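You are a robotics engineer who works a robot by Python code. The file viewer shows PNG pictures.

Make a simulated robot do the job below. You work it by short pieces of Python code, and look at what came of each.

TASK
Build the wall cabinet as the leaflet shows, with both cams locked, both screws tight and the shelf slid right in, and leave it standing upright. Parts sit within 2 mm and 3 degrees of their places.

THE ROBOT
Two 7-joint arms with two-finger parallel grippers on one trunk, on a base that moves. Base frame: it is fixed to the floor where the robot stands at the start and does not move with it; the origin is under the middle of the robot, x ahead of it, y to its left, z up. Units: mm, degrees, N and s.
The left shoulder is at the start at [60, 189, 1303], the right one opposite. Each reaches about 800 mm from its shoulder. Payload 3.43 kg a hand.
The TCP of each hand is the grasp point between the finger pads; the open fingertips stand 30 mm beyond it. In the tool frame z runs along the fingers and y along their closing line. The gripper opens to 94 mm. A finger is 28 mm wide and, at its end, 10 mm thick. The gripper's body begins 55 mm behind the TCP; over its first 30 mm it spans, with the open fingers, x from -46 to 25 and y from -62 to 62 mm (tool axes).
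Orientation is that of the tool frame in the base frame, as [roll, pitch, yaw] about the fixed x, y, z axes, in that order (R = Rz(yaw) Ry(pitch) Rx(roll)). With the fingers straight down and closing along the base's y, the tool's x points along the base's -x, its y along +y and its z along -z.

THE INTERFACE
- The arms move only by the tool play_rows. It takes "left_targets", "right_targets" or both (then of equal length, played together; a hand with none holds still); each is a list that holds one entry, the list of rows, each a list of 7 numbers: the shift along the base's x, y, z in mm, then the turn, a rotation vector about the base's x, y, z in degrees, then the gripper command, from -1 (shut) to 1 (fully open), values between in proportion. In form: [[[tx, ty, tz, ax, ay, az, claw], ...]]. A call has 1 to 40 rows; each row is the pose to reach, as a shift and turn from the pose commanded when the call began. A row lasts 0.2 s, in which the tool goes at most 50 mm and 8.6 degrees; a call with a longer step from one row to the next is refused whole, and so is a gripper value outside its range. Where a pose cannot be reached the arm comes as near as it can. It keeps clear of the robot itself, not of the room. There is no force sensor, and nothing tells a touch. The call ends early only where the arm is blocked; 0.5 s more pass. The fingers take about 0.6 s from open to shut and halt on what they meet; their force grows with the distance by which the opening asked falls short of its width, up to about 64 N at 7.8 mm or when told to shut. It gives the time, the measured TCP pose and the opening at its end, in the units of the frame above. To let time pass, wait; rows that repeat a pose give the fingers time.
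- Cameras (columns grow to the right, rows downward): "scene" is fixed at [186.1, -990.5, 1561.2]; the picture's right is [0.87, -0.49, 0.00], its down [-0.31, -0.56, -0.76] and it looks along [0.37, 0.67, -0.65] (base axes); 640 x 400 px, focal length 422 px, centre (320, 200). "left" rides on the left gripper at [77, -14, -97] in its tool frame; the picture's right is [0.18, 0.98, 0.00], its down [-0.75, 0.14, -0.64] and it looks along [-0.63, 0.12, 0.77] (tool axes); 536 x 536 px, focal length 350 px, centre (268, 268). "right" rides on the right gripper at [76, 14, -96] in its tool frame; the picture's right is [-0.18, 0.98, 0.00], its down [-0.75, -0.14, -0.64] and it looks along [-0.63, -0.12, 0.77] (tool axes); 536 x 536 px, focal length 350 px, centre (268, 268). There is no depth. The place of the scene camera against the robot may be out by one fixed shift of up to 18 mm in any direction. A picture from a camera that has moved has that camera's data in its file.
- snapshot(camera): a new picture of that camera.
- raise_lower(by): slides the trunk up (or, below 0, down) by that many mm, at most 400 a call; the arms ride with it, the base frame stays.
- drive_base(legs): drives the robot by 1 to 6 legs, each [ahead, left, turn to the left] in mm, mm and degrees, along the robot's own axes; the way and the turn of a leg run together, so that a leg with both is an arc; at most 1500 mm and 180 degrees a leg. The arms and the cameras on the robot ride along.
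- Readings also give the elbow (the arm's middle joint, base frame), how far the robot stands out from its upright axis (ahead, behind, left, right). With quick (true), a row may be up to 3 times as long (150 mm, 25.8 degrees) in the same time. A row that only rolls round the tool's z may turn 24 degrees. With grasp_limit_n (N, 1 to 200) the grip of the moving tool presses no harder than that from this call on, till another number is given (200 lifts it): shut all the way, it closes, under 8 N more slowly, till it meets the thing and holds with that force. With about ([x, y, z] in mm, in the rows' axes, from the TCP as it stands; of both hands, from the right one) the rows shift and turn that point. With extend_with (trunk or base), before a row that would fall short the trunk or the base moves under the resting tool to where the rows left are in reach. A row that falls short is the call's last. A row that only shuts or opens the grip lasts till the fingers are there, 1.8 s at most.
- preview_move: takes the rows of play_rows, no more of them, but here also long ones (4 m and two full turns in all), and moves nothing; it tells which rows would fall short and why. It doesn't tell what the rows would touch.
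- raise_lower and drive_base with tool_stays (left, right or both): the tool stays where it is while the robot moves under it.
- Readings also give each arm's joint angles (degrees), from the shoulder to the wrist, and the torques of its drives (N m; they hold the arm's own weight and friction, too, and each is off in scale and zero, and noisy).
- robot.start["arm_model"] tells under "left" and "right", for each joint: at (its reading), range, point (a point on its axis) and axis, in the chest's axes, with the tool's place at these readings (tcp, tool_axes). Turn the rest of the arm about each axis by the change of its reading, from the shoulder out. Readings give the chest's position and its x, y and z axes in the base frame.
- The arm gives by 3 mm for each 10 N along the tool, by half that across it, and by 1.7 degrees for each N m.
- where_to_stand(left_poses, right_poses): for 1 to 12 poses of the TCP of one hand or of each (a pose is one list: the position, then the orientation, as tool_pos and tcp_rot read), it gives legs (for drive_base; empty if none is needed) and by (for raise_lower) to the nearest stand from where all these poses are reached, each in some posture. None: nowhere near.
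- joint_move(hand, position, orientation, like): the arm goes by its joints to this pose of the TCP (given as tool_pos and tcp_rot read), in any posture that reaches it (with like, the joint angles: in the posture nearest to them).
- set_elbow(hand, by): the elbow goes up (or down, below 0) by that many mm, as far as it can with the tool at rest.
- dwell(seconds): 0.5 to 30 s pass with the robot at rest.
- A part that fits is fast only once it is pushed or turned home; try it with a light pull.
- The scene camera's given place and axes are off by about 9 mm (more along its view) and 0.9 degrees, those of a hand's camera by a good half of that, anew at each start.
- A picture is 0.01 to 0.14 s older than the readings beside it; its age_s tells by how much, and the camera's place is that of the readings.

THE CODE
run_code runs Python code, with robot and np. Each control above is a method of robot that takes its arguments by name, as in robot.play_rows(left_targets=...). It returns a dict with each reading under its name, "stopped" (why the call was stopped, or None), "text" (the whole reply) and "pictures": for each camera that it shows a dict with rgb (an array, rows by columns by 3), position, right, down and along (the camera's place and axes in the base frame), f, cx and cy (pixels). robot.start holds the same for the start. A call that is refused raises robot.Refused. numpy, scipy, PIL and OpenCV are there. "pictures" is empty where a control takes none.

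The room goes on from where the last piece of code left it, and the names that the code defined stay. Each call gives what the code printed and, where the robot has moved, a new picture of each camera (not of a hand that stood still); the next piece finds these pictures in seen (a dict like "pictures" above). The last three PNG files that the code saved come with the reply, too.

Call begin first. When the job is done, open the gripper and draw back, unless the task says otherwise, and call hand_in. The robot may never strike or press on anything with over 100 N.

Request:
begin()

```text
The code runs in /workdir/runs/start0.
time: 0.0
left_tool_pos: [346.1, -55.5, 1159.4]
left_tcp_rot: [179.9, 0.0, 180.0]
left_grip_width: 94.1
left_joint angles: [-40.4, 20.4, 17.3, 104.2, 0.1, 37.9, 40.3]
left_joint torques: [0.95, -9.66, -9.45, -4.4, 0.03, -0.08, 0.03]
left_elbow: [201.6, 70.1, 1556.6]
right_tool_pos: [174.1, -529.2, 1154.6]
right_tcp_rot: [179.9, 0.0, -180.0]
right_grip_width: 93.9
right_joint angles: [71.6, 16.0, 21.9, 105.9, 0.0, 36.2, -71.6]
right_joint torques: [0.46, -10.38, -6.18, -5.47, 0.06, 0.01, 0.0]
right_elbow: [112.7, -347.6, 1560.1]
trunk travel left (down, up): [-875.0, 115.0]
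robot x, y, heading: [1.9, 0.9, 0.1]
stands out: [401.0, 230.0, 279.0, 591.0]
chest position: [0.4, -2.5, 1301.9]
chest axes: [[1.0, 0.0, -0.0007], [0.0, 1.0, 0.0016], [0.0007, -0.0016, 1.0]]
at 0 s; pictures: scene, right, left
```

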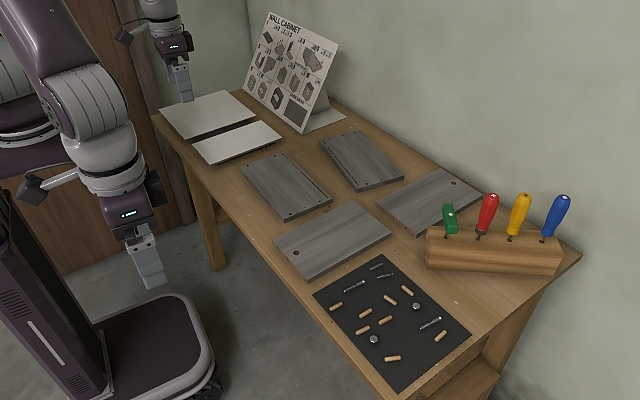

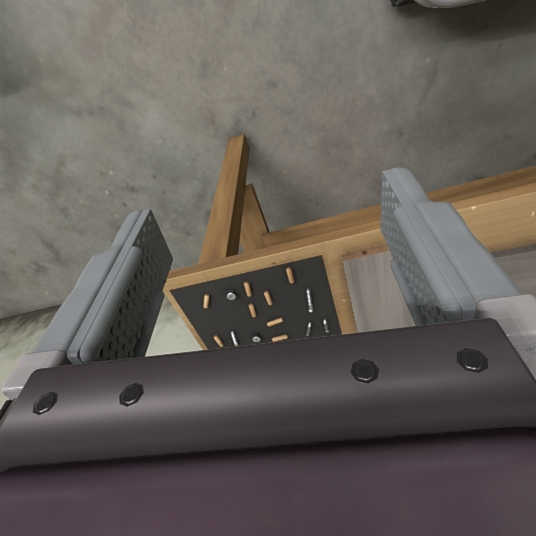

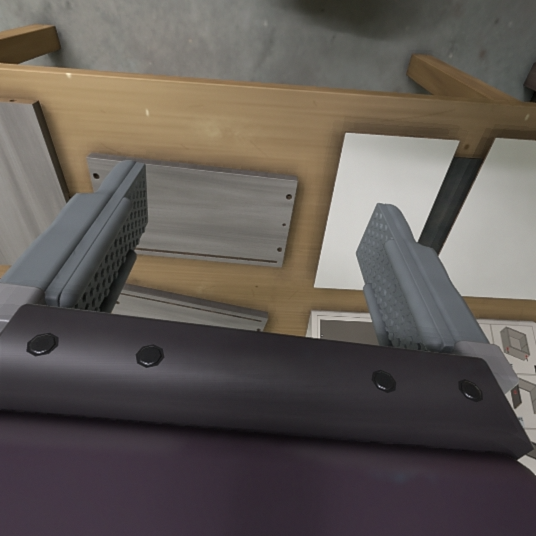

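```python
import time, os
from PIL import Image
print(robot.start.keys())
for k,v in robot.start.items():
    if k not in ('pictures','text'): print(k, v)
for c,p in robot.start['pictures'].items():
    print(c,{k:v for k,v in p.items() if k!='rgb'})
im=Image.fromarray(robot.start['pictures']['scene']['rgb'])
im.resize((1920,1200),Image.LANCZOS).save('s.png')
im.crop((230,0,360,140)).resize((1040,1120),Image.LANCZOS).save('s2.png')
print(os.getcwd(), os.listdir('.'))
```

```text
dict_keys(['stopped', 'text', 'time', 'left_tool_pos', 'left_tcp_rot', 'left_grip_width', 'left_joint angles', 'left_joint torques', 'left_elbow', 'right_tool_pos', 'right_tcp_rot', 'right_grip_width', 'right_joint angles', 'right_joint torques', 'right_elbow', 'trunk travel left (down, up)', 'robot x, y, heading', 'stands out', 'chest position', 'chest axes', 'pictures', 'arm_model'])
stopped None
time 0.0
left_tool_pos [346.1, -55.5, 1159.4]
left_tcp_rot [179.9, 0.0, 180.0]
left_grip_width 94.1
left_joint angles [-40.4, 20.4, 17.3, 104.2, 0.1, 37.9, 40.3]
left_joint torques [0.95, -9.66, -9.45, -4.4, 0.03, -0.08, 0.03]
left_elbow [201.6, 70.1, 1556.6]
right_tool_pos [174.1, -529.2, 1154.6]
right_tcp_rot [179.9, 0.0, -180.0]
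right_grip_width 93.9
right_joint angles [71.6, 16.0, 21.9, 105.9, 0.0, 36.2, -71.6]
right_joint torques [0.46, -10.38, -6.18, -5.47, 0.06, 0.01, 0.0]
right_elbow [112.7, -347.6, 1560.1]
trunk travel left (down, up) [-875.0, 115.0]
robot x, y, heading [1.9, 0.9, 0.1]
stands out [401.0, 230.0, 279.0, 591.0]
chest position [0.4, -2.5, 1301.9]
chest axes [[1.0, 0.0, -0.0007], [0.0, 1.0, 0.0016], [0.0007, -0.0016, 1.0]]
arm_model {'left': {'at': [-40.36, 20.43, 17.29, 104.24, 0.07, 37.87, 40.3], 'range': [[-129.0, 129.0], [-18.0, 155.0], [-26.0, 95.0], [2.0, 147.0], [-164.0, 164.0], [-115.0, 55.0], [-172.0, 172.0]], 'point': [[59.2, 190.8, -99.9], [59.2, 191.0, 0.1], [101.3, 155.3, 149.0], [196.1, 74.8, 253.5], [257.6, 22.5, 206.9], [344.1, -51.1, 62.2], [344.2, -51.4, -7.8]], 'axis': [[-0.0007, 0.0016, 1.0], [0.6476, 0.762, -0.0008], [0.6476, 0.762, -0.0008], [0.6476, 0.762, -0.0008], [-0.47, 0.4003, 0.7867], [0.6468, 0.7626, -0.0016], [-0.0024, 0.0041, 1.0]], 'slides': [False, False, False, False, False, False, False], 'tcp': [344.6, -51.9, -142.8], 'tool_axes': [[-1.0, 0.0001, -0.0024], [0.0001, 1.0, -0.0041], [0.0024, -0.0041, -1.0]]}, 'right': {'at': [71.58, 16.03, 21.92, 105.86, -0.02, 36.15, -71.56], 'range': [[-129.0, 129.0], [-18.0, 155.0], [-26.0, 95.0], [2.0, 147.0], [-164.0, 164.0], [-115.0, 55.0], [-172.0, 172.0]], 'point': [[59.2, -186.9, -99.3], [59.2, -186.7, 0.7], [72.9, -228.0, 153.4], [112.3, -346.5, 257.5], [137.4, -421.6, 208.2], [171.8, -524.8, 60.0], [171.8, -525.0, -10.0]], 'axis': [[0.0007, -0.0016, -1.0], [0.9487, 0.316, 0.0001], [0.9487, 0.316, 0.0001], [0.9487, 0.316, 0.0001], [0.1871, -0.5615, -0.8061], [0.9486, 0.3163, -0.0001], [0.0006, -0.0022, -1.0]], 'slides': [False, False, False, False, False, False, False], 'tcp': [171.9, -525.3, -145.0],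 'tool_axes': [[-1.0, 0.0, -0.0006], [0.0, 1.0, -0.0022], [0.0006, -0.0022, -1.0]]}}
scene {'position': array([ 186.1, -990.5, 1561.2]), 'right': array([ 0.8745, -0.4851,  0.    ]), 'down': array([-0.313 , -0.5643, -0.7639]), 'along': array([ 0.3705,  0.668 , -0.6454]), 'f': 422.5, 'cx': 320.0, 'cy': 200.0, 'age_s': 0.084}
right {'position': array([  97.4, -514.2, 1250.6]), 'right': array([1.844e-01, 9.828e-01, 4.000e-04]), 'down': array([ 0.7539, -0.1417,  0.6414]), 'along': array([ 0.6305, -0.118 , -0.7672]), 'f': 349.9, 'cx': 268.0, 'cy': 268.0, 'age_s': 0.05}
left {'position': array([ 269.3,  -69.5, 1254.8]), 'right': array([-1.838e-01,  9.829e-01, -3.000e-04]), 'down': array([0.7521, 0.1408, 0.6438]), 'along': array([ 0.6329,  0.1181, -0.7651]), 'f': 349.9, 'cx': 268.0, 'cy': 268.0, 'age_s': 0.049}
/workdir/runs/start0 ['now.json', '.link', '.new', '.mark', 's.png', '.shown', 's2.png', 'printed.txt', 'pics']
at 0 s; pictures: s.png, s2.png
```

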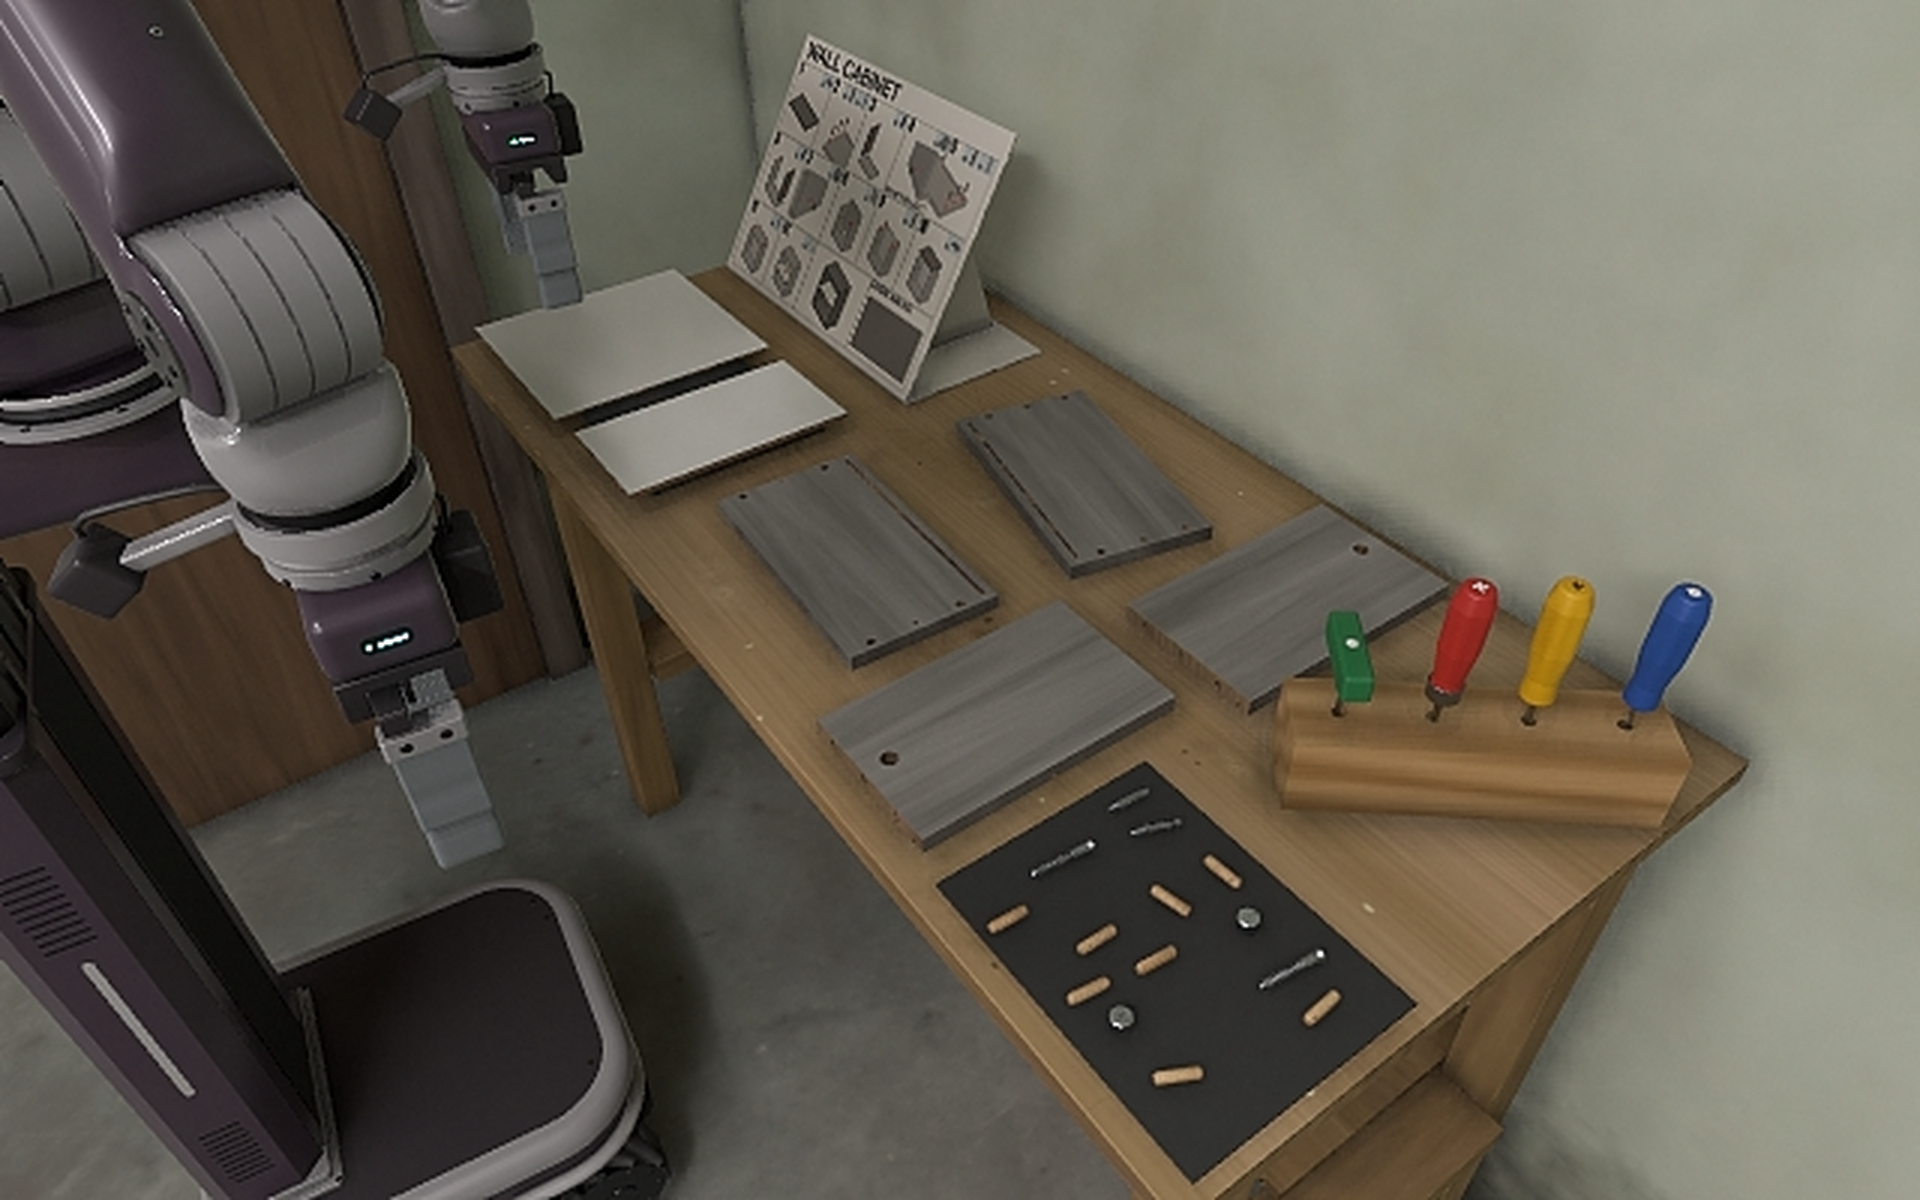

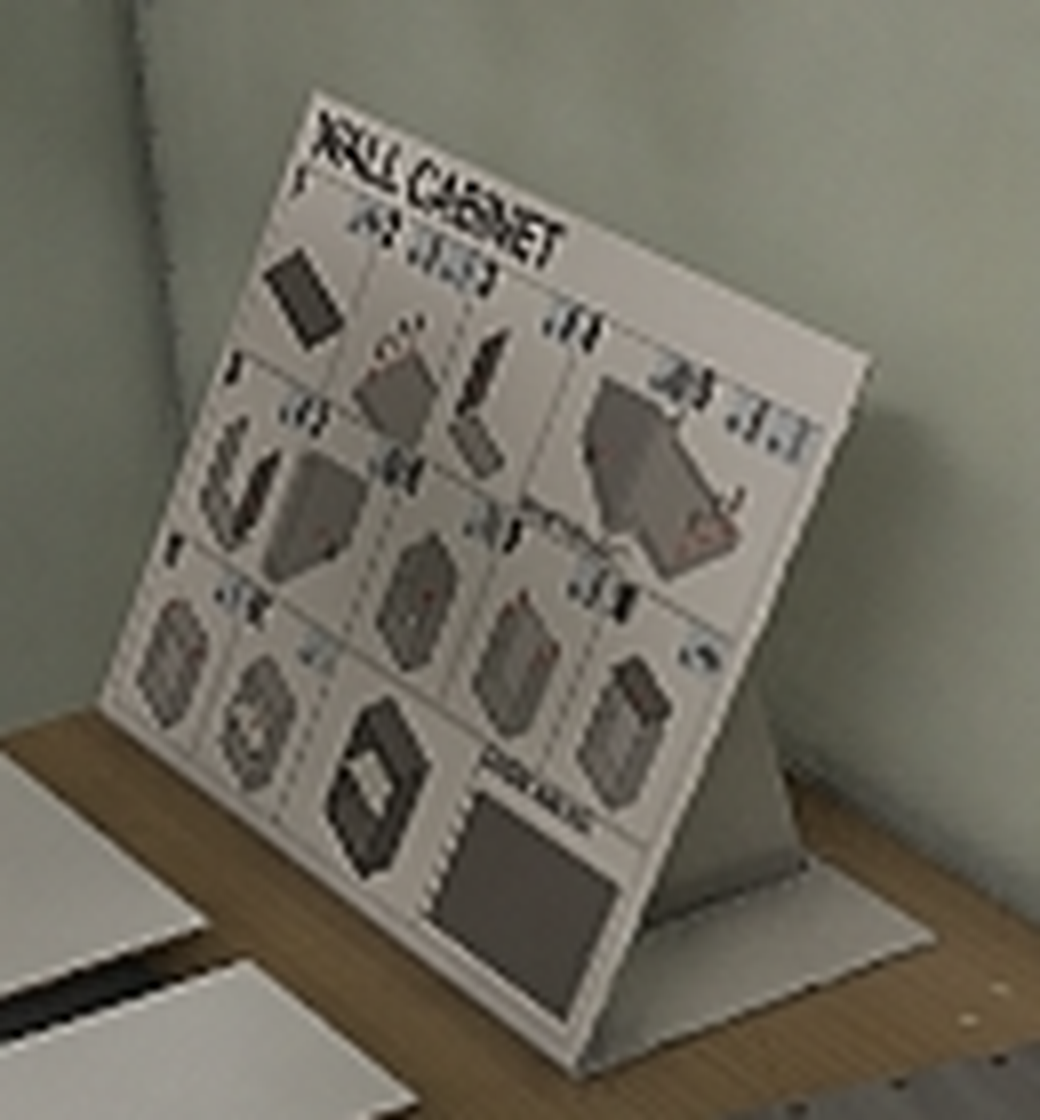

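```python
lib = r'''
import numpy as np, cv2, time, pickle
from PIL import Image, ImageDraw
from scipy.spatial.transform import Rotation as Rot
np.set_printoptions(precision=2, suppress=True)
A=lambda *a: np.array(a[0] if len(a)==1 else a,float)
def unit(v):
    v=A(v); return v/np.linalg.norm(v)
def Rrpy(r): return Rot.from_euler('xyz',r,degrees=True).as_matrix()
def rpy(R): return Rot.from_matrix(R).as_euler('xyz',degrees=True)
def Rv(v): return Rot.from_rotvec(A(v),degrees=True).as_matrix()
def rv(R): return Rot.from_matrix(R).as_rotvec(degrees=True)
def Rx(a): return Rv([a,0,0])
def Ry(a): return Rv([0,a,0])
def Rz(a): return Rv([0,0,a])
def ray(p,u,v):
    d=p['along']+p['right']*(u-p['cx'])/p['f']+p['down']*(v-p['cy'])/p['f']
    return A(p['position']),d/np.linalg.norm(d)
def onplane(p,u,v,z,n=(0,0,1)):
    o,d=ray(p,u,v); n=A(n)
    return o+d*(z-o@n)/(d@n)
def proj(p,X):
    d=A(X)-p['position']; z=d@p['along']
    return np.stack([p['cx']+p['f']*(d@p['right'])/z, p['cy']+p['f']*(d@p['down'])/z],-1)
def tri(obs):
    M=np.zeros((3,3)); b=np.zeros(3)
    for p,u,v in obs:
        o,d=ray(p,u,v); P=np.eye(3)-np.outer(d,d); M+=P; b+=P@o
    X=np.linalg.solve(M,b)
    return X,[np.round(proj(p,X)-[u,v],1).tolist() for p,u,v in obs]
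'''
open('lib0.py','w').write(lib); exec(lib)
S0=robot.start['pictures']
sc,l0,r0=S0['scene'],S0['left'],S0['right']
print(tri([(sc,742/3,496/3),(l0,289,196)]))
print(tri([(sc,870/3,641/3),(l0,96,176)]))
print(tri([(sc,1121/3,1017/3),(r0,231,296)]))
print(tri([(sc,630/3,493/3),(l0,345,133)]))
print(tri([(sc,845/3,412/3),(l0,314,288)]))
```

```text
(array([489.34,  -0.17, 836.66]), [[-0.6, 0.5], [-0.2, 1.7]])
(array([ 507.3 , -250.29,  835.28]), [[-0.5, 0.5], [0.0, 1.4]])
(array([ 492.  , -649.91,  832.31]), [[-0.4, 1.0], [0.7, 0.9]])
(array([392.39,  43.17, 847.54]), [[-0.5, 0.3], [-0.3, 1.4]])
(array([636.42,  74.11, 847.62]), [[-0.4, 0.6], [0.0, 1.3]])
at 0 s; pictures: none, as the robot has not moved
```

```python
for n,(u,v) in dict(tabFL=(452,348),tabBR=(1748,762),tabBL=(880,235),leafL=(727,270),leafR=(908,401),leafback=(1040,353),mat1=(938,884),mat2=(1145,762),mat3=(1417,1003),mat4=(1197,1183),blk1=(1283,808),blk2=(1662,828)).items():
    print(n,onplane(sc,u/3,v/3,820))
for n,(u,v) in dict(A1=(720,501),A2=(848,456),A3=(998,596),A4=(853,657),B1=(958,421),B2=(1078,392),B3=(1211,527),B4=(1071,566),C1=(818,722),C2=(1058,601),C3=(1175,699),C4=(925,835),D1=(1127,604),D2=(1323,505),D3=(1447,584),D4=(1251,700)).items():
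    print(n,onplane(sc,u/3,v/3,836))
for n,(u,v) in dict(W1=(476,329),W2=(673,270),W3=(767,345),W4=(557,418),S1=(576,432),S2=(783,361),S3=(845,412),S4=(630,493)).items():
    print(n,onplane(sc,u/3,v/3,847))
a=onplane(sc,727/3,270/3,820); b=onplane(sc,908/3,401/3,820)
e=unit(b-a)
print(onplane(sc,1017/3,133/3,b@e,e), onplane(sc,808/3,35/3,a@e,e))
```

```text
tabFL [309.61 473.23 820.  ]
tabBR [1058.11 -696.94  820.  ]
tabBL [892.49 509.8  820.  ]
leafL [669.54 510.26 820.  ]
leafR [727.42 104.79 820.  ]
leafback [912.6  125.09 820.  ]
mat1 [ 444.97 -491.28  820.  ]
mat2 [ 643.1  -466.72  820.  ]
mat3 [ 675.31 -728.76  820.  ]
mat4 [ 476.14 -754.23  820.  ]
blk1 [ 707.3  -556.05  820.  ]
blk2 [ 942.19 -708.51  820.  ]
A1 [470.07   4.85 836.  ]
A2 [612.93  15.58 836.  ]
A3 [ 634.65 -251.49  836.  ]
A4 [ 487.59 -261.22  836.  ]
B1 [743.74  19.29 836.  ]
B2 [887.92   7.19 836.  ]
B3 [ 863.43 -261.64  836.  ]
B4 [ 714.68 -247.03  836.  ]
C1 [ 430.62 -316.64  836.  ]
C2 [ 677.65 -283.21  836.  ]
C3 [ 694.61 -433.39  836.  ]
C4 [ 451.77 -459.04  836.  ]
D1 [ 728.74 -316.24  836.  ]
D2 [ 980.67 -285.99  836.  ]
D3 [ 996.5 -433.   836. ]
D4 [ 747.81 -464.22  836.  ]
W1 [339.42 452.33 847.  ]
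W2 [592.34 488.65 847.  ]
W3 [622.29 251.93 847.  ]
W4 [369.28 213.71 847.  ]
S1 [379.1  177.32 847.  ]
S2 [624.   209.16 847.  ]
S3 [639.22  77.54 847.  ]
S4 [394.17  44.61 847.  ]
[ 872.26  125.47 1085.66] [ 816.7   531.27 1086.66]
at 0 s; pictures: none, as the robot has not moved
```

```python
lib1 = r'''
ST={}
CMD={}
GR={'left':1.0,'right':1.0}
def upd(r):
    for k,v in r.items():
        if k not in ('pictures','text'): ST[k]=v
    return r
def pose(h): return A(ST[h+'_tool_pos']),Rrpy(ST[h+'_tcp_rot'])
def sync(h=None):
    for k in ([h] if h else ['left','right']): CMD[k]=pose(k)
def gval(w): return float(np.clip(w/47.0-1,-1,1))
def show(h):
    p,R=pose(h); c,Rc=CMD[h]
    print(h,'t=%.1f'%ST['time'],'p',p,'rpy',A(ST[h+'_tcp_rot']),'w',ST[h+'_grip_width'],'| meas-cmd',p-c,rv(R@Rc.T),'q',ST[h+'_joint angles'])
def interp(p0,R0,p1,R1,step,astep,nmin=1):
    d=rv(R1@R0.T); n=int(max(nmin,np.ceil(np.linalg.norm(p1-p0)/step-1e-6),np.ceil(np.linalg.norm(d)/astep-1e-6)))
    return [(p0+(p1-p0)*i/n, Rv(d*i/n)@R0) for i in range(1,n+1)]
def rows_of(h,poses,g):
    p0,R0=CMD[h]
    gs=g if isinstance(g,(list,tuple)) else [g]*len(poses)
    return [[float(x) for x in list(p-p0)+list(rv(R@R0.T))+[gg]] for (p,R),gg in zip(poses,gs)]
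class Stop(Exception): pass
def play(h,poses,g=None,quiet=False,strict=True,**kw):
    if g is None: g=GR[h]
    gs=list(g) if isinstance(g,(list,tuple)) else [g]*len(poses)
    i=0
    while i<len(poses):
        n=min(40,len(poses)-i)
        while n>1 and any(np.linalg.norm(rv(R@CMD[h][1].T))>170 for p,R in poses[i:i+n]): n-=1
        ch=poses[i:i+n]
        r=upd(robot.play_rows(**{h+'_targets':[rows_of(h,ch,gs[i:i+n])]},**kw))
        CMD[h]=ch[-1]; GR[h]=gs[i+n-1]; i+=n
        global LAST; LAST=r
        if r['stopped']:
            print('STOPPED',r['stopped']); show(h); sync(h)
            if strict: raise Stop(r['stopped'])
            return r
    if not quiet: show(h)
    return r
def move(h,p=None,R=None,g=None,step=35,astep=7,hold=0,**kw):
    p0,R0=CMD[h]
    p=p0 if p is None else A(p); R=R0 if R is None else R
    ps=interp(p0,R0,p,R,step,astep)+[(p,R)]*hold
    return play(h,ps,g,**kw)
def rel(h,d,**kw): return move(h,CMD[h][0]+A(d),**kw)
def path(h,wps,g=None,step=35,astep=7,**kw):
    p0,R0=CMD[h]; ps=[]
    for w in wps:
        p=p0 if w[0] is None else A(w[0]); R=R0 if w[1] is None else w[1]
        ps+=interp(p0,R0,p,R,w[2] if len(w)>2 else step,astep); p0,R0=p,R
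    return play(h,ps,g,**kw)
def grip(h,w,**kw):
    return play(h,[CMD[h]],gval(w),**kw)
def preview(h,wps):
    p0,R0=CMD[h]; ps=[]
    for w in wps:
        p=p0 if w[0] is None else A(w[0]); R=R0 if w[1] is None else w[1]
        ps.append((p,R)); p0,R0=p,R
    r=robot.preview_move(**{h+'_targets':[rows_of(h,ps,GR[h])]})
    print(r['text']); return r
def jmove(h,p,R,like=None):
    kw={} if like is None else {'like':[float(x) for x in like]}
    r=upd(robot.joint_move(hand=h,position=[float(x) for x in p],orientation=[float(x) for x in rpy(R)],**kw))
    if r['stopped']: print('STOPPED',r['stopped']); sync(h); show(h); raise Stop(r['stopped'])
    CMD[h]=(A(p),R); show(h); return r
PICS=[]
def snap(c):
    r=robot.snapshot(camera=c); upd(r); p=dict(r['pictures'][c]); p['cam']=c
    if c!='scene': p['tool']=pose(c)
    p['id']=len(PICS); PICS.append(p); return p
def save(p,name,box=None,k=2,rot=0):
    im=Image.fromarray(p['rgb'] if isinstance(p,dict) else p)
    if box: im=im.crop(box)
    im=im.resize((int(im.width*k),int(im.height*k)),Image.LANCZOS)
    if rot: im=im.rotate(rot,expand=True)
    im.save(name)
RD=Rrpy([180,0,180])   # fingers down, camera toward -x
def frame(z,x=None,y=None):
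    z=unit(z)
    if x is not None:
        x=A(x); x=unit(x-z*(x@z)); y=np.cross(z,x)
    else:
        y=A(y); y=unit(y-z*(y@z)); x=np.cross(y,z)
    return np.stack([x,y,z],1)
'''
open('lib1.py','w').write(lib1); exec(lib1)
upd(robot.start); sync()
CAM={}
for h in ('left','right'):
    p,R=pose(h); c=S0[h]
    CAM[h]=(R.T@(c['position']-p), R.T@np.stack([c['right'],c['down'],c['along']],1))
    print(h,CAM[h])
def campose(h,target,direction,dist,up,u=268,v=150):
    # tool pose such that pixel (u,v) looks along direction at the target; image-down ~ -up
    t,Rc=CAM[h]; d=unit([(u-268)/350,(v-268)/350,1])
    F1=frame(d,y=[0,1,0]); F2=frame(direction,y=-A(up))
    Rw=F2@F1.T; R=Rw@Rc.T; c=A(target)-unit(direction)*dist
    return c-R@t,R
p,R=campose('left',[771,318,953],[0.87,0.12,-0.48],360,[0,0,-1])
print(p,rpy(R)); preview('left',[(p,R)])
```

```text
left (array([ 76.8 , -13.83, -95.42]), array([[ 0.18, -0.75, -0.63],
       [ 0.98,  0.14,  0.12],
       [ 0.  , -0.64,  0.77]]))
right (array([ 76.7 ,  15.17, -95.97]), array([[-0.18, -0.75, -0.63],
       [ 0.98, -0.14, -0.12],
       [ 0.  , -0.64,  0.77]]))
[ 578.05  291.06 1102.53] [171.15  39.08 174.16]
every row is in reach
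at 0 s; pictures: scene
```

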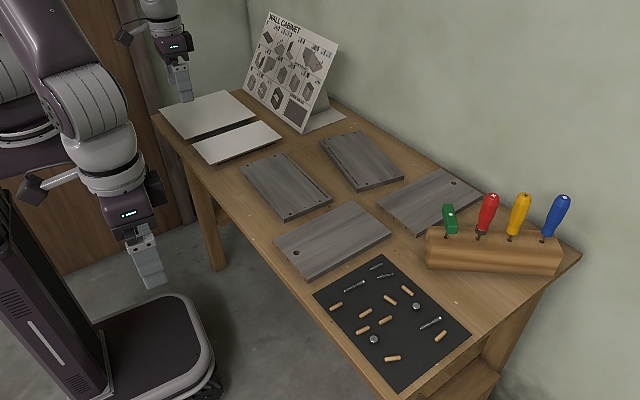

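```python
move('left',p,R)
P=snap('left'); save(P,'a.png',(0,0,536,340),3,180)
t,Rr=P['tool']; print(Rr.T@(P['position']-t), P['position'])
```

```text
left t=3.2 p [ 577.   288.6 1100.8] rpy [171.5  38.9 174.2] w 94.1 | meas-cmd [-1.05 -2.46 -1.73] [-0.25  0.21 -0.18] q [12.3, 14.1, 65.6, 62.2, -62.7, -3.4, 48.7]
[ 74.85 -13.72 -96.77] [ 457.7  272.7 1126.7]
at 3 s; pictures: scene, left, a.png
```

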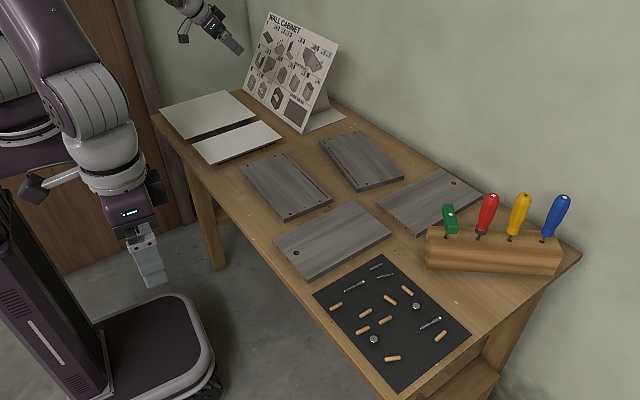

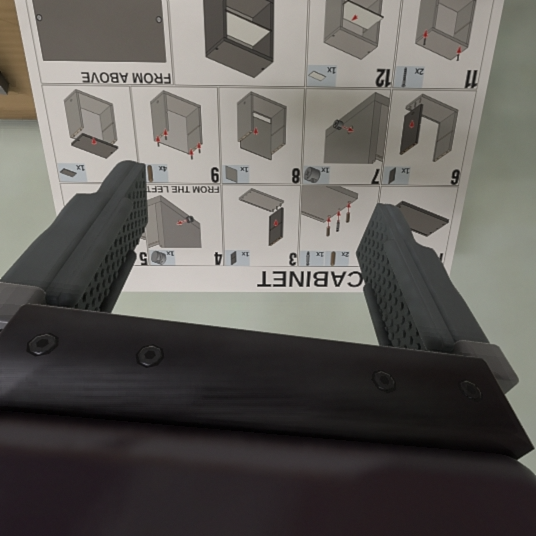

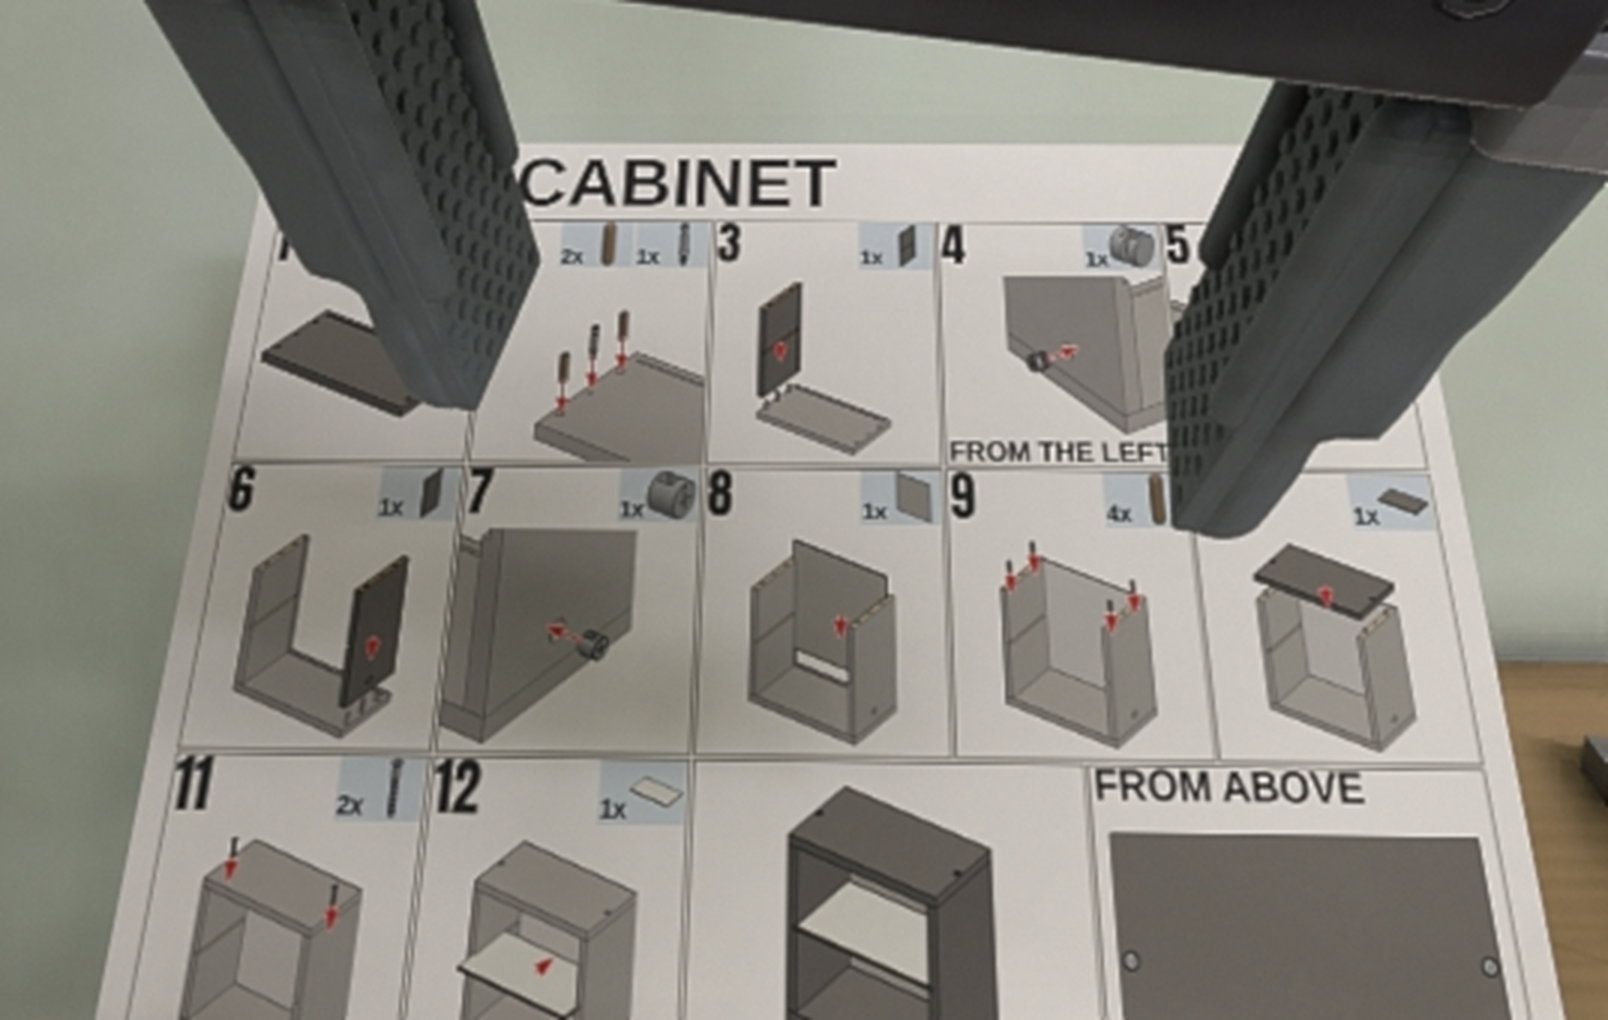

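```python
LL=onplane(sc,727/3,270/3,820); LR=onplane(sc,908/3,401/3,820)
ex=unit(LR-LL); ey=unit(A(872.26,125.47,1085.66)-LR); nn=np.cross(ex,ey); print(ex,ey,nn)
LP=[]
for (a,b) in [(80,220),(205,220),(330,220),(330,120),(205,120),(80,120),(80,50),(205,50),(330,50)]:
    T=LL+ex*a+ey*b
    p,R=campose('left',T,-nn+A(0,0,-0.15),235,[0,0,-1],v=140)
    tip=p+R[:,2]*30
    assert (tip-LL)@nn>50 and p[2]>930,(p,(tip-LL)@nn)
    move('left',p,R,quiet=True)
    P=snap('left'); LP.append(P); print(P['position']-(p+R@A(77,-14,-97)), P['tool'][0]-p)
def sheet(ps,name):
    W=Image.new('RGB',(1608,340*3//1))
    for i,P in enumerate(ps):
        W.paste(Image.fromarray(P['rgb']).crop((0,0,536,340)).rotate(180),(536*(i%3),340*(i//3)))
    W.save(name)
sheet(LP,'a.png')
```

```text
[ 0.14 -0.99  0.  ] [0.48 0.07 0.88] [-0.87 -0.12  0.48]
[-6.55 -8.26 -3.04] [-8.72 -8.02 -1.61]
[-24.11 103.09  -3.14] [-25.59 104.13  -2.01]
[-42.88 206.13  -4.44] [-44.25 206.58  -1.41]
[-42.32 206.85  -3.55] [-42.6  205.59  -2.42]
[-42.35 207.6   -0.75] [-43.53 206.55  -0.52]
[-35.29 143.86  -1.75] [-35.77 143.8   -0.02]
[-35.86 143.83  -3.43] [-34.84 143.27  -3.1 ]
[-36.72 144.28  -1.03] [-36.8  143.22   0.  ]
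[-35.79 143.22  -1.33] [-37.67 143.26   0.6 ]
at 15 s; pictures: scene, left, a.png
```

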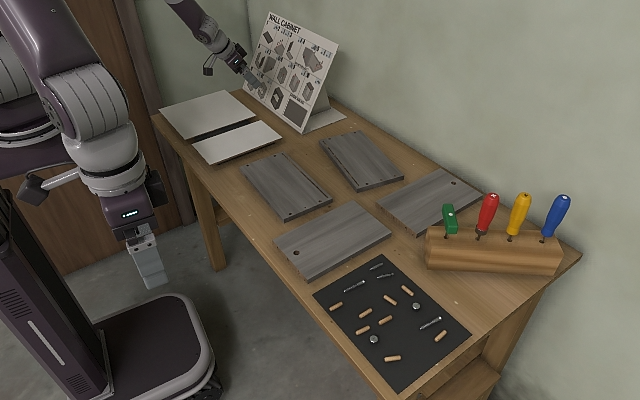

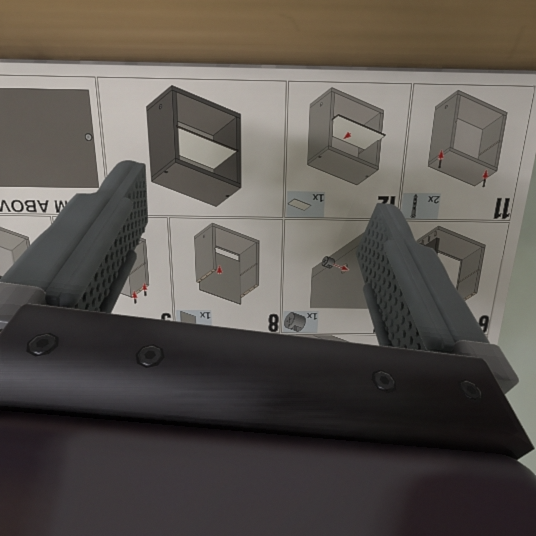

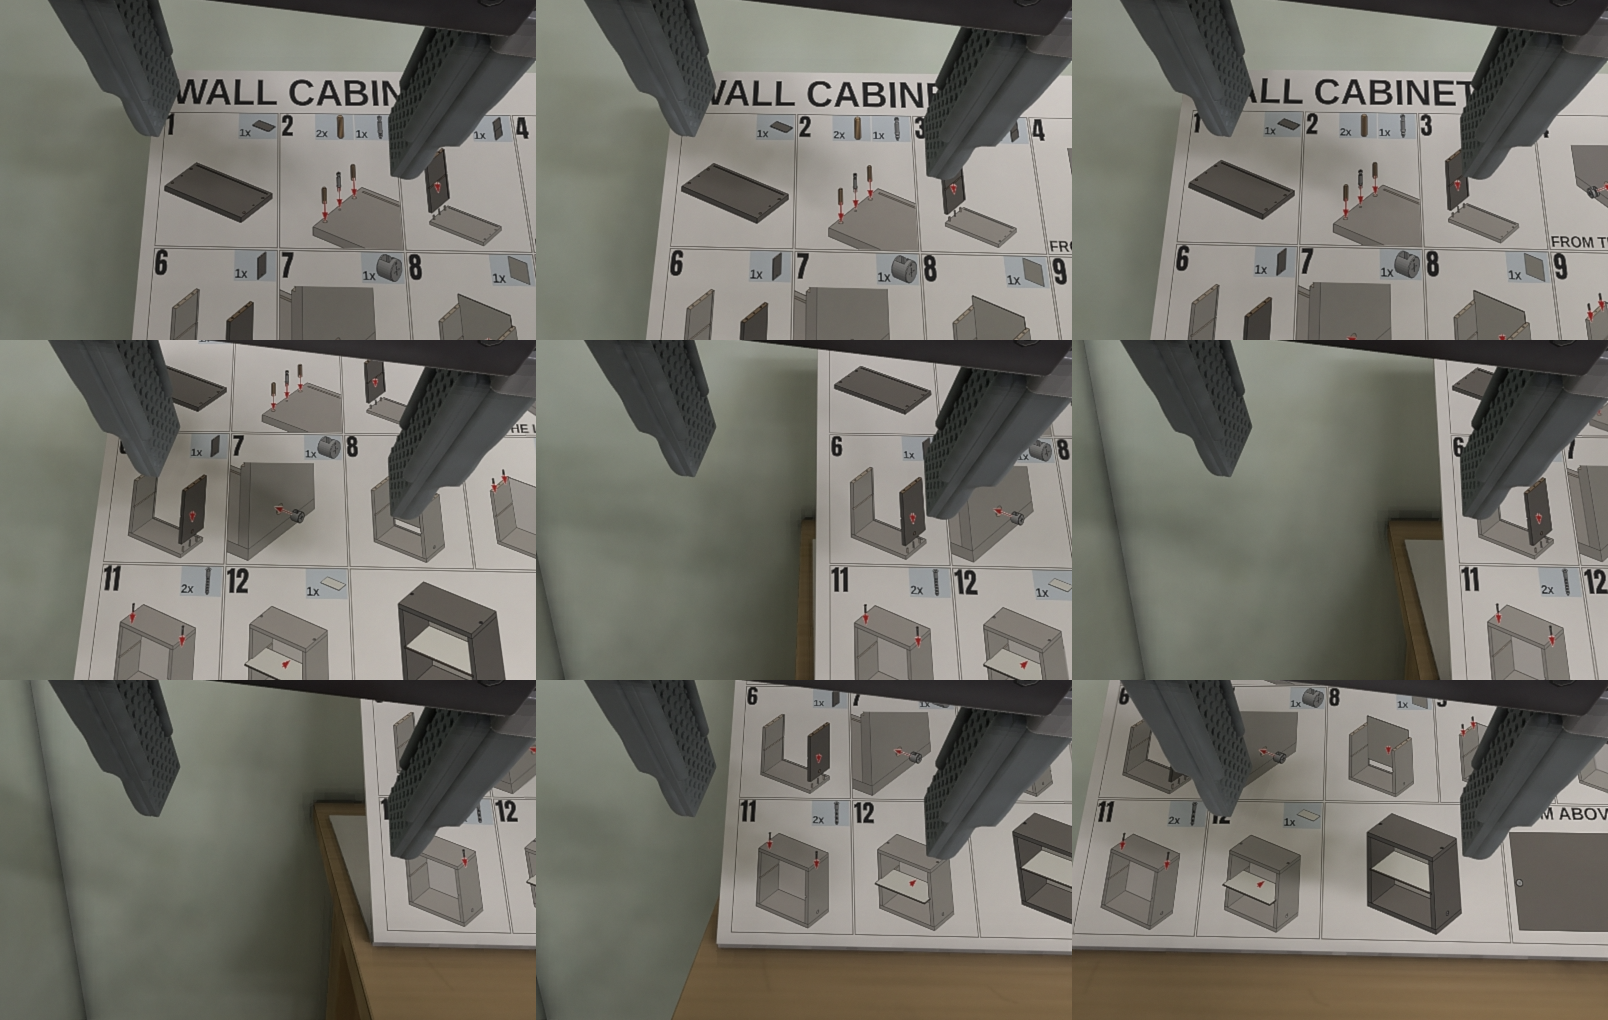

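```python
print(LAST['text']); print(LAST.keys())
sync('left')
T=LL+ex*330+ey*220
p,R=campose('left',T,-nn+A(0,0,-0.15),235,[0,0,-1],v=140)
r=preview('left',[(p,R)]); print({k:v for k,v in r.items() if k!='pictures'})
```

```text
time: 14.6
left_tool_pos: [630.8, 319.7, 966.9]
left_tcp_rot: [173.2, 34.0, 175.4]
left_grip_width: 94.1
left_joint angles: [14.4, 58.6, 33.7, 54.8, -67.5, -4.3, 51.7]
left_joint torques: [1.43, -15.06, -11.11, -4.92, 0.14, -0.44, -0.01]
left_elbow: [346.7, 259.9, 1344.9]
right_tool_pos: [174.5, -528.1, 1155.7]
right_tcp_rot: [179.9, -0.1, -180.0]
right_grip_width: 93.9
right_joint angles: [71.7, 16.2, 21.8, 105.7, 0.0, 36.4, -71.7]
right_joint torques: [0.6, -9.88, -6.05, -5.18, 0.05, 0.03, -0.03]
right_elbow: [112.1, -349.5, 1557.2]
left joints allow a turn about the tool's z of: [320.0, -160.0]
trunk travel left (down, up): [-875.0, 115.0]
robot x, y, heading: [1.9, 0.9, 0.1]
stands out: [661.0, 230.0, 383.0, 591.0]
chest position: [1.3, -1.4, 1302.6]
chest axes: [[1.0, 0.0001, -0.0015], [-0.0001, 1.0, 0.0006], [0.0015, -0.0006, 1.0]]
dict_keys(['stopped', 'text', 'time', 'left_tool_pos', 'left_tcp_rot', 'left_grip_width', 'left_joint angles', 'left_joint torques', 'left_elbow', 'right_tool_pos', 'right_tcp_rot', 'right_grip_width', 'right_joint angles', 'right_joint torques', 'right_elbow', "left joints allow a turn about the tool's z of", 'trunk travel left (down, up)', 'robot x, y, heading', 'stands out', 'chest position', 'chest axes', 'pictures'])
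left hand would fall short: row 1 (row 1: joint 5 at its end (1 is at the shoulder); short by 151.0 mm and 0.0 degrees; another posture of the arm reaches the last pose; with extend_with the robot looks for a place from which the rows are in reach)
{'stopped': None, 'text': 'left hand would fall short: row 1 (row 1: joint 5 at its end (1 is at the shoulder); short by 151.0 mm and 0.0 degrees; another posture of the arm reaches the last pose; with extend_with the robot looks for a place from which the rows are in reach)', 'left hand would fall short': 'row 1 (row 1: joint 5 at its end (1 is at the shoulder); short by 151.0 mm and 0.0 degrees; another posture of the arm reaches the last pose; with extend_with the robot looks for a place from which the rows are in reach)'}
at 15 s; pictures: scene
```

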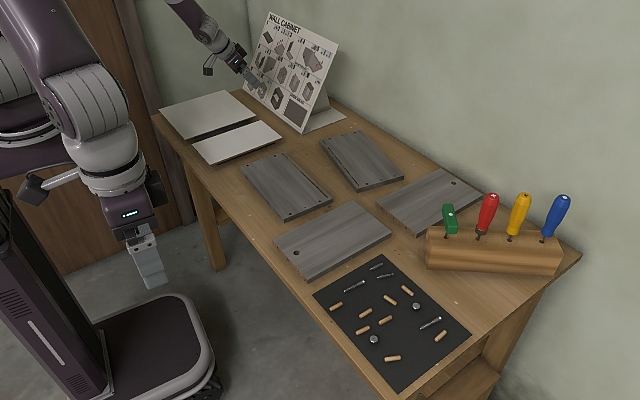

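```python
lib1b = r'''
def play(h,poses,g=None,quiet=False,strict=True,pv=True,tol=6,**kw):
    global LAST
    if g is None: g=GR[h]
    gs=list(g) if isinstance(g,(list,tuple)) else [g]*len(poses)
    i=0
    while i<len(poses):
        n=min(40,len(poses)-i)
        while n>1 and any(np.linalg.norm(rv(R@CMD[h][1].T))>170 for p,R in poses[i:i+n]): n-=1
        ch=poses[i:i+n]; rows=rows_of(h,ch,gs[i:i+n])
        if pv:
            r=robot.preview_move(**{h+'_targets':[rows]})
            if 'every row is in reach' not in r['text']:
                print('PREVIEW',r['text']); raise Stop('preview')
        r=upd(robot.play_rows(**{h+'_targets':[rows]},**kw)); LAST=r
        CMD[h]=ch[-1]; GR[h]=gs[i+n-1]; i+=n
        extra=[l for l in r['text'].split('\n') if any(w in l for w in ('short','block','stop','back','slip'))]
        if extra: print('NOTE',extra)
        dev=np.linalg.norm(pose(h)[0]-CMD[h][0]); adev=np.linalg.norm(rv(pose(h)[1]@CMD[h][1].T))
        if r['stopped'] or any('short' in l for l in extra):
            print('STOPPED',r['stopped']); show(h); sync(h)
            if strict: raise Stop(r['stopped'])
            return r
        if dev>tol or adev>4:
            print('DEVIATION',dev,adev); show(h)
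            if strict: raise Stop('deviation')
    if not quiet: show(h)
    return r
'''
open('lib1.py','a').write(lib1b); exec(lib1b)
sync('left')
rel('left',[-100,0,60])
for (a,b) in [(205,215),(330,215),(330,120),(205,120),(330,50)]:
    T=LL+ex*a+ey*b
    p,R=campose('left',T,-nn+A(0,0,-0.55),235,[0,0,-1],v=140)
    tip=p+R[:,2]*30
    assert (tip-LL)@nn>45 and p[2]>930,(p,(tip-LL)@nn)
    move('left',p,R)
    P=snap('left'); LP.append(P); print(P['position']-(p+R@A(77,-14,-97)), P['tool'][0]-p)
sheet(LP[9:],'a.png')
```

```text
left t=16.1 p [ 531.8  319.9 1027.3] rpy [173.2  34.2 175.4] w 94.1 | meas-cmd [1.  0.2 0.4] [-0.02 -0.2  -0.  ] q [18.3, 16.3, 78.0, 53.6, -70.0, -6.7, 51.0]
PREVIEW left hand would fall short: row 4, 5, 6, 7, 8 (row 4: joint 5 at its end (1 is at the shoulder); short by 11.0 mm and 1.0 degrees; no clear posture reaches the last pose from here; it does with the base 100.0 mm ahead and 0.0 to the left; with extend_with the robot looks for a place from which the rows are in reach)
Traceback (most recent call last):
  File "code8", line 39, in <module>
    move('left',p,R)
    ~~~~^^^^^^^^^^^^
Stop: preview
at 16 s; pictures: scene, left
```

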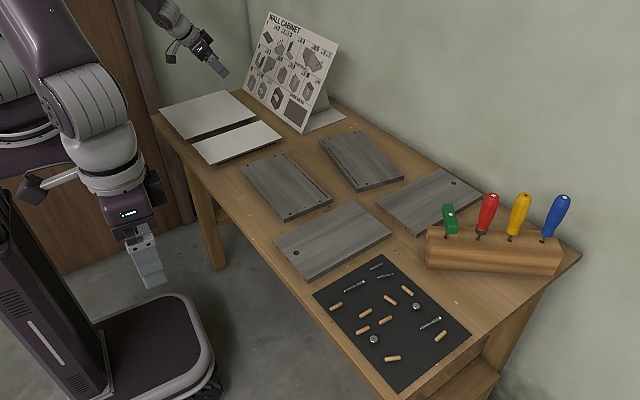

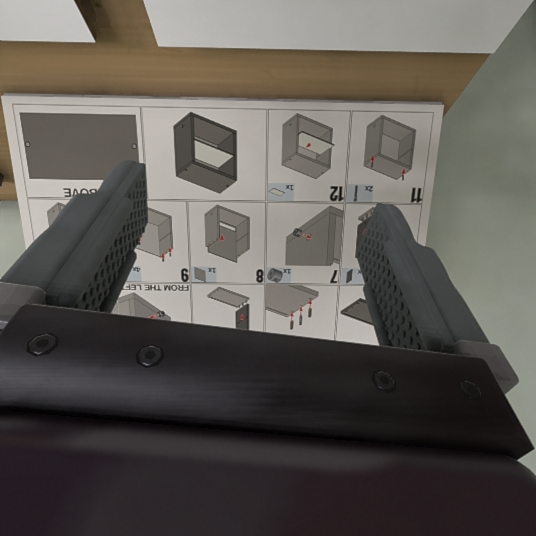

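```python
lib2 = r'''
from scipy.optimize import least_squares
AM=robot.start['arm_model']
def chest():
    return A(ST['chest position']), A(ST['chest axes']).T
def fk(h,q,ch=None,pts=False):
    m=AM[h]; R=np.eye(3); t=np.zeros(3); P=[]
    for i in range(7):
        a=unit(m['axis'][i]); p=A(m['point'][i]); P.append(R@p+t)
        Ri=Rv(a*(q[i]-m['at'][i])); t=R@(p-Ri@p)+t; R=R@Ri
    c,Rc=ch if ch is not None else chest()
    T=np.array(m['tool_axes']).T; U,_,Vt=np.linalg.svd(T); T=U@Vt
    p=Rc@(R@A(m['tcp'])+t)+c; Rt=Rc@R@T
    if pts: return p,Rt,[Rc@x+c for x in P]
    return p,Rt
def ik(h,p,R,q0=None,ch=None,margin=2,wreg=0.02):
    rg=A(AM[h]['range']); lo=rg[:,0]+margin; hi=rg[:,1]-margin
    q0=np.clip(A(ST[h+'_joint angles'] if q0 is None else q0),lo+1e-3,hi-1e-3)
    def f(q):
        pp,RR=fk(h,q,ch); return np.r_[pp-p,rv(RR@R.T)*5,(q-q0)*wreg]
    s=least_squares(f,q0,bounds=(lo,hi),max_nfev=60)
    e=f(s.x); return s.x,np.linalg.norm(e[:3]),np.linalg.norm(e[3:6])/5
def iks(h,p,R,ch=None,n=12,seed=0):
    rng=np.random.default_rng(seed); rg=A(AM[h]['range']); out=[]
    for i in range(n):
        q0=A(0,40,40,70,rng.uniform(-150,150),rng.uniform(-90,45),rng.uniform(-150,150))
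        q,e,ea=ik(h,A(p),R,q0,ch)
        if e<1 and ea<0.3 and not any(np.abs(q-o)[[0,4,5,6]].max()<25 for o in out): out.append(q)
    return out
'''
open('lib2.py','w').write(lib2); exec(lib2)
for h in ('left','right'):
    p_,R_=fk(h,ST[h+'_joint angles']); print(p_,pose(h)[0],rv(R_@pose(h)[1].T))
for (a,b) in [(205,215),(330,215),(330,120),(205,120),(330,50)]:
  for tilt in (0.2,-0.15,-0.55):
    T=LL+ex*a+ey*b
    p,R=campose('left',T,-nn+A(0,0,tilt),235,[0,0,-1],v=140)
    print(a,b,tilt,p,rpy(R),[np.round(q) for q in iks('left',p,R,n=5)])
```

```text
[ 531.72  322.24 1027.77] [ 531.8  319.9 1027.3] [-0.12 -0.1  -0.04]
[ 173.64 -526.3  1156.25] [ 174.4 -528.1 1155.8] [-0.06 -0.04  0.  ]
205 215 0.2 [ 701.8   307.46 1083.52] [166.58  50.9  171.18] [array([ 11.,  56.,  18.,  67.,  -9., -14.,  -4.]), array([  11.,   43.,   64.,   19., -134.,   -3.,  121.]), array([  11.,   44.,   55.,   32.,  141.,    3., -153.])]
205 215 -0.15 [ 729.6   311.43 1110.83] [172.77  33.52 175.39] [array([ 11.,  66.,   8.,  42.,   3.,  29., -15.])]
205 215 -0.55 [ 755.99  315.2  1125.18] [175.99  19.96 176.85] []
330 215 0.2 [ 719.47  183.72 1083.52] [166.58  50.9  171.18] [array([ -3.,  47.,  48.,  35.,  77.,  -9., -81.]), array([  -3.,   54.,   28.,   56., -133.,   13.,  130.]), array([ -3.,  58.,  17.,  64.,  40., -14., -43.]), array([  -3.,   46.,   62.,   15.,  118.,  -10., -122.])]
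330 215 -0.15 [ 747.26  187.68 1110.83] [172.77  33.52 175.39] [array([ -2.,  69.,  10.,  34., -11.,  33.,   7.])]
330 215 -0.55 [ 773.66  191.45 1125.18] [175.99  19.96 176.85] []
330 120 0.2 [ 674.1   177.24 1000.31] [166.58  50.9  171.18] [array([ -5.,  50.,  74.,  10.,  64., -11., -66.]), array([  -5.,   55.,   42.,   52., -152.,   22.,  151.]), array([ -5.,  58.,  35.,  58.,  26., -24., -26.])]
330 120 -0.15 [ 701.9   181.21 1027.62] [172.77  33.52 175.39] [array([  -3.,   68.,   10.,   57.,  152.,  -14., -154.]), array([ -3.,  71.,   2.,  62., -30.,  13.,  28.])]
330 120 -0.55 [ 728.29  184.97 1041.96] [175.99  19.96 176.85] []
205 120 0.2 [ 656.43  300.98 1000.31] [166.58  50.9  171.18] [array([ 11.,  58.,  30.,  66.,  -5., -26.,  -8.]), array([  11.,   47.,   79.,    8.,  157.,    6., -170.])]
205 120 -0.15 [ 684.23  304.95 1027.62] [172.77  33.52 175.39] [array([ 11.,  65.,  12.,  59.,   8.,  10., -21.])]
205 120 -0.55 [ 710.62  308.72 1041.96] [175.99  19.96 176.85] [array([ 11.,  91.,  -6.,  23.,   1.,  53., -13.])]
330 50 0.2 [640.67 172.47 938.99] [166.58  50.9  171.18] [array([ -6.,  59.,  51.,  44.,  24., -28., -24.]), array([  -6.,   62.,   44.,   51., -158.,   30.,  158.])]
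330 50 -0.15 [668.47 176.44 966.3 ] [172.77  33.52 175.39] [array([  -4.,   70.,   14.,   61.,  102.,   -7., -103.]), array([ -4.,  76.,   0.,  70., -93.,   7.,  92.]), array([ -4.,  59.,  49.,  25., -29.,  14.,  27.]), array([  -4.,   63.,   34.,   44.,  132.,   -9., -134.])]
330 50 -0.55 [694.86 180.2  980.65] [175.99  19.96 176.85] [array([-2., 82.,  8., 32., -6., 38.,  4.])]
at 16 s; pictures: none, as the robot has not moved
```

```python
p,R=campose('left',LL+ex*205+ey*215,-nn+A(0,0,0.25),235,[0,0,-1],v=140)
rel('left',[-30,-40,80])
q,e,ea=ik('left',A(540,260,1100),R,[5,30,50,80,0,-30,0]); print(q,e,ea)
jmove('left',A(540,260,1100),R,q)
for (a,b) in [(205,215),(330,215),(330,120),(205,120),(330,60)]:
    T=LL+ex*a+ey*b
    p,R=campose('left',T,-nn+A(0,0,0.25),235,[0,0,-1],v=140)
    tip=p+R[:,2]*30
    assert (tip-LL)@nn>45 and p[2]>930,(p,(tip-LL)@nn)
    move('left',p,R)
    P=snap('left'); LP.append(P); print(P['position']-(p+R@A(77,-14,-97)), P['tool'][0]-p)
sheet(LP[9:],'a.png')
```

```text
left t=17.2 p [ 502.1  279.5 1106.4] rpy [173.2  34.2 175.3] w 94.1 | meas-cmd [ 1.3 -0.2 -0.5] [-0.02 -0.2  -0.1 ] q [13.3, -1.5, 71.3, 76.9, -68.5, -3.7, 53.7]
[  8.28  17.48  54.65  92.17   0.03 -39.49 -10.75] 0.0024820055435896098 0.00037241355857339916
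left t=19.6 p [ 541.1  260.6 1100.4] rpy [165.1  53.7 169.9] w 94.1 | meas-cmd [1.1 0.6 0.4] [ 0.01  0.07 -0.11] q [8.7, 16.7, 58.8, 88.4, -0.7, -39.0, -10.4]
left t=21.7 p [ 698.6  307.  1077. ] rpy [165.   53.6 169.9] w 94.1 | meas-cmd [ 0.57  0.08 -1.15] [ 0.09  0.16 -0.03] q [11.4, 50.3, 37.2, 53.6, -9.5, -16.3, -3.4]
[ 1.76 -0.65 -1.31] [ 0.57  0.08 -1.15]
left t=23.6 p [ 715.4  181.2 1076.7] rpy [165.   53.6 169.8] w 94.1 | meas-cmd [-0.3  -1.98 -1.45] [ 0.09  0.16 -0.13] q [-3.5, 54.0, 30.4, 56.3, 32.4, -18.0, -35.1]
[ 1.1  -3.5   0.89] [-0.3  -1.98 -1.45]
left t=24.7 p [670.1 177.  995.2] rpy [165.   53.7 169.7] w 94.1 | meas-cmd [-0.23  0.3   0.27] [ 0.07  0.06 -0.23] q [-4.6, 58.3, 39.9, 54.1, 22.1, -28.7, -23.0]
[ 1.47 -1.23  1.01] [-0.23  0.3   0.27]
left t=26.0 p [651.5 300.2 996. ] rpy [165.1  53.7 169.7] w 94.1 | meas-cmd [-1.16 -0.25  1.07] [ 0.01  0.07 -0.31] q [11.8, 55.2, 43.6, 55.0, -6.3, -29.0, -7.3]
[-0.07 -0.97  1.41] [-1.16 -0.25  1.07]
left t=27.4 p [640.1 170.4 945. ] rpy [165.   53.7 169.7] w 94.1 | meas-cmd [-1.57 -2.21  2.62] [ 0.07  0.06 -0.23] q [-5.6, 63.2, 43.5, 52.1, 20.1, -34.8, -19.5]
[ 0.82 -2.04  2.56] [-1.57 -2.21  2.62]
at 27 s; pictures: scene, left, a.png
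```

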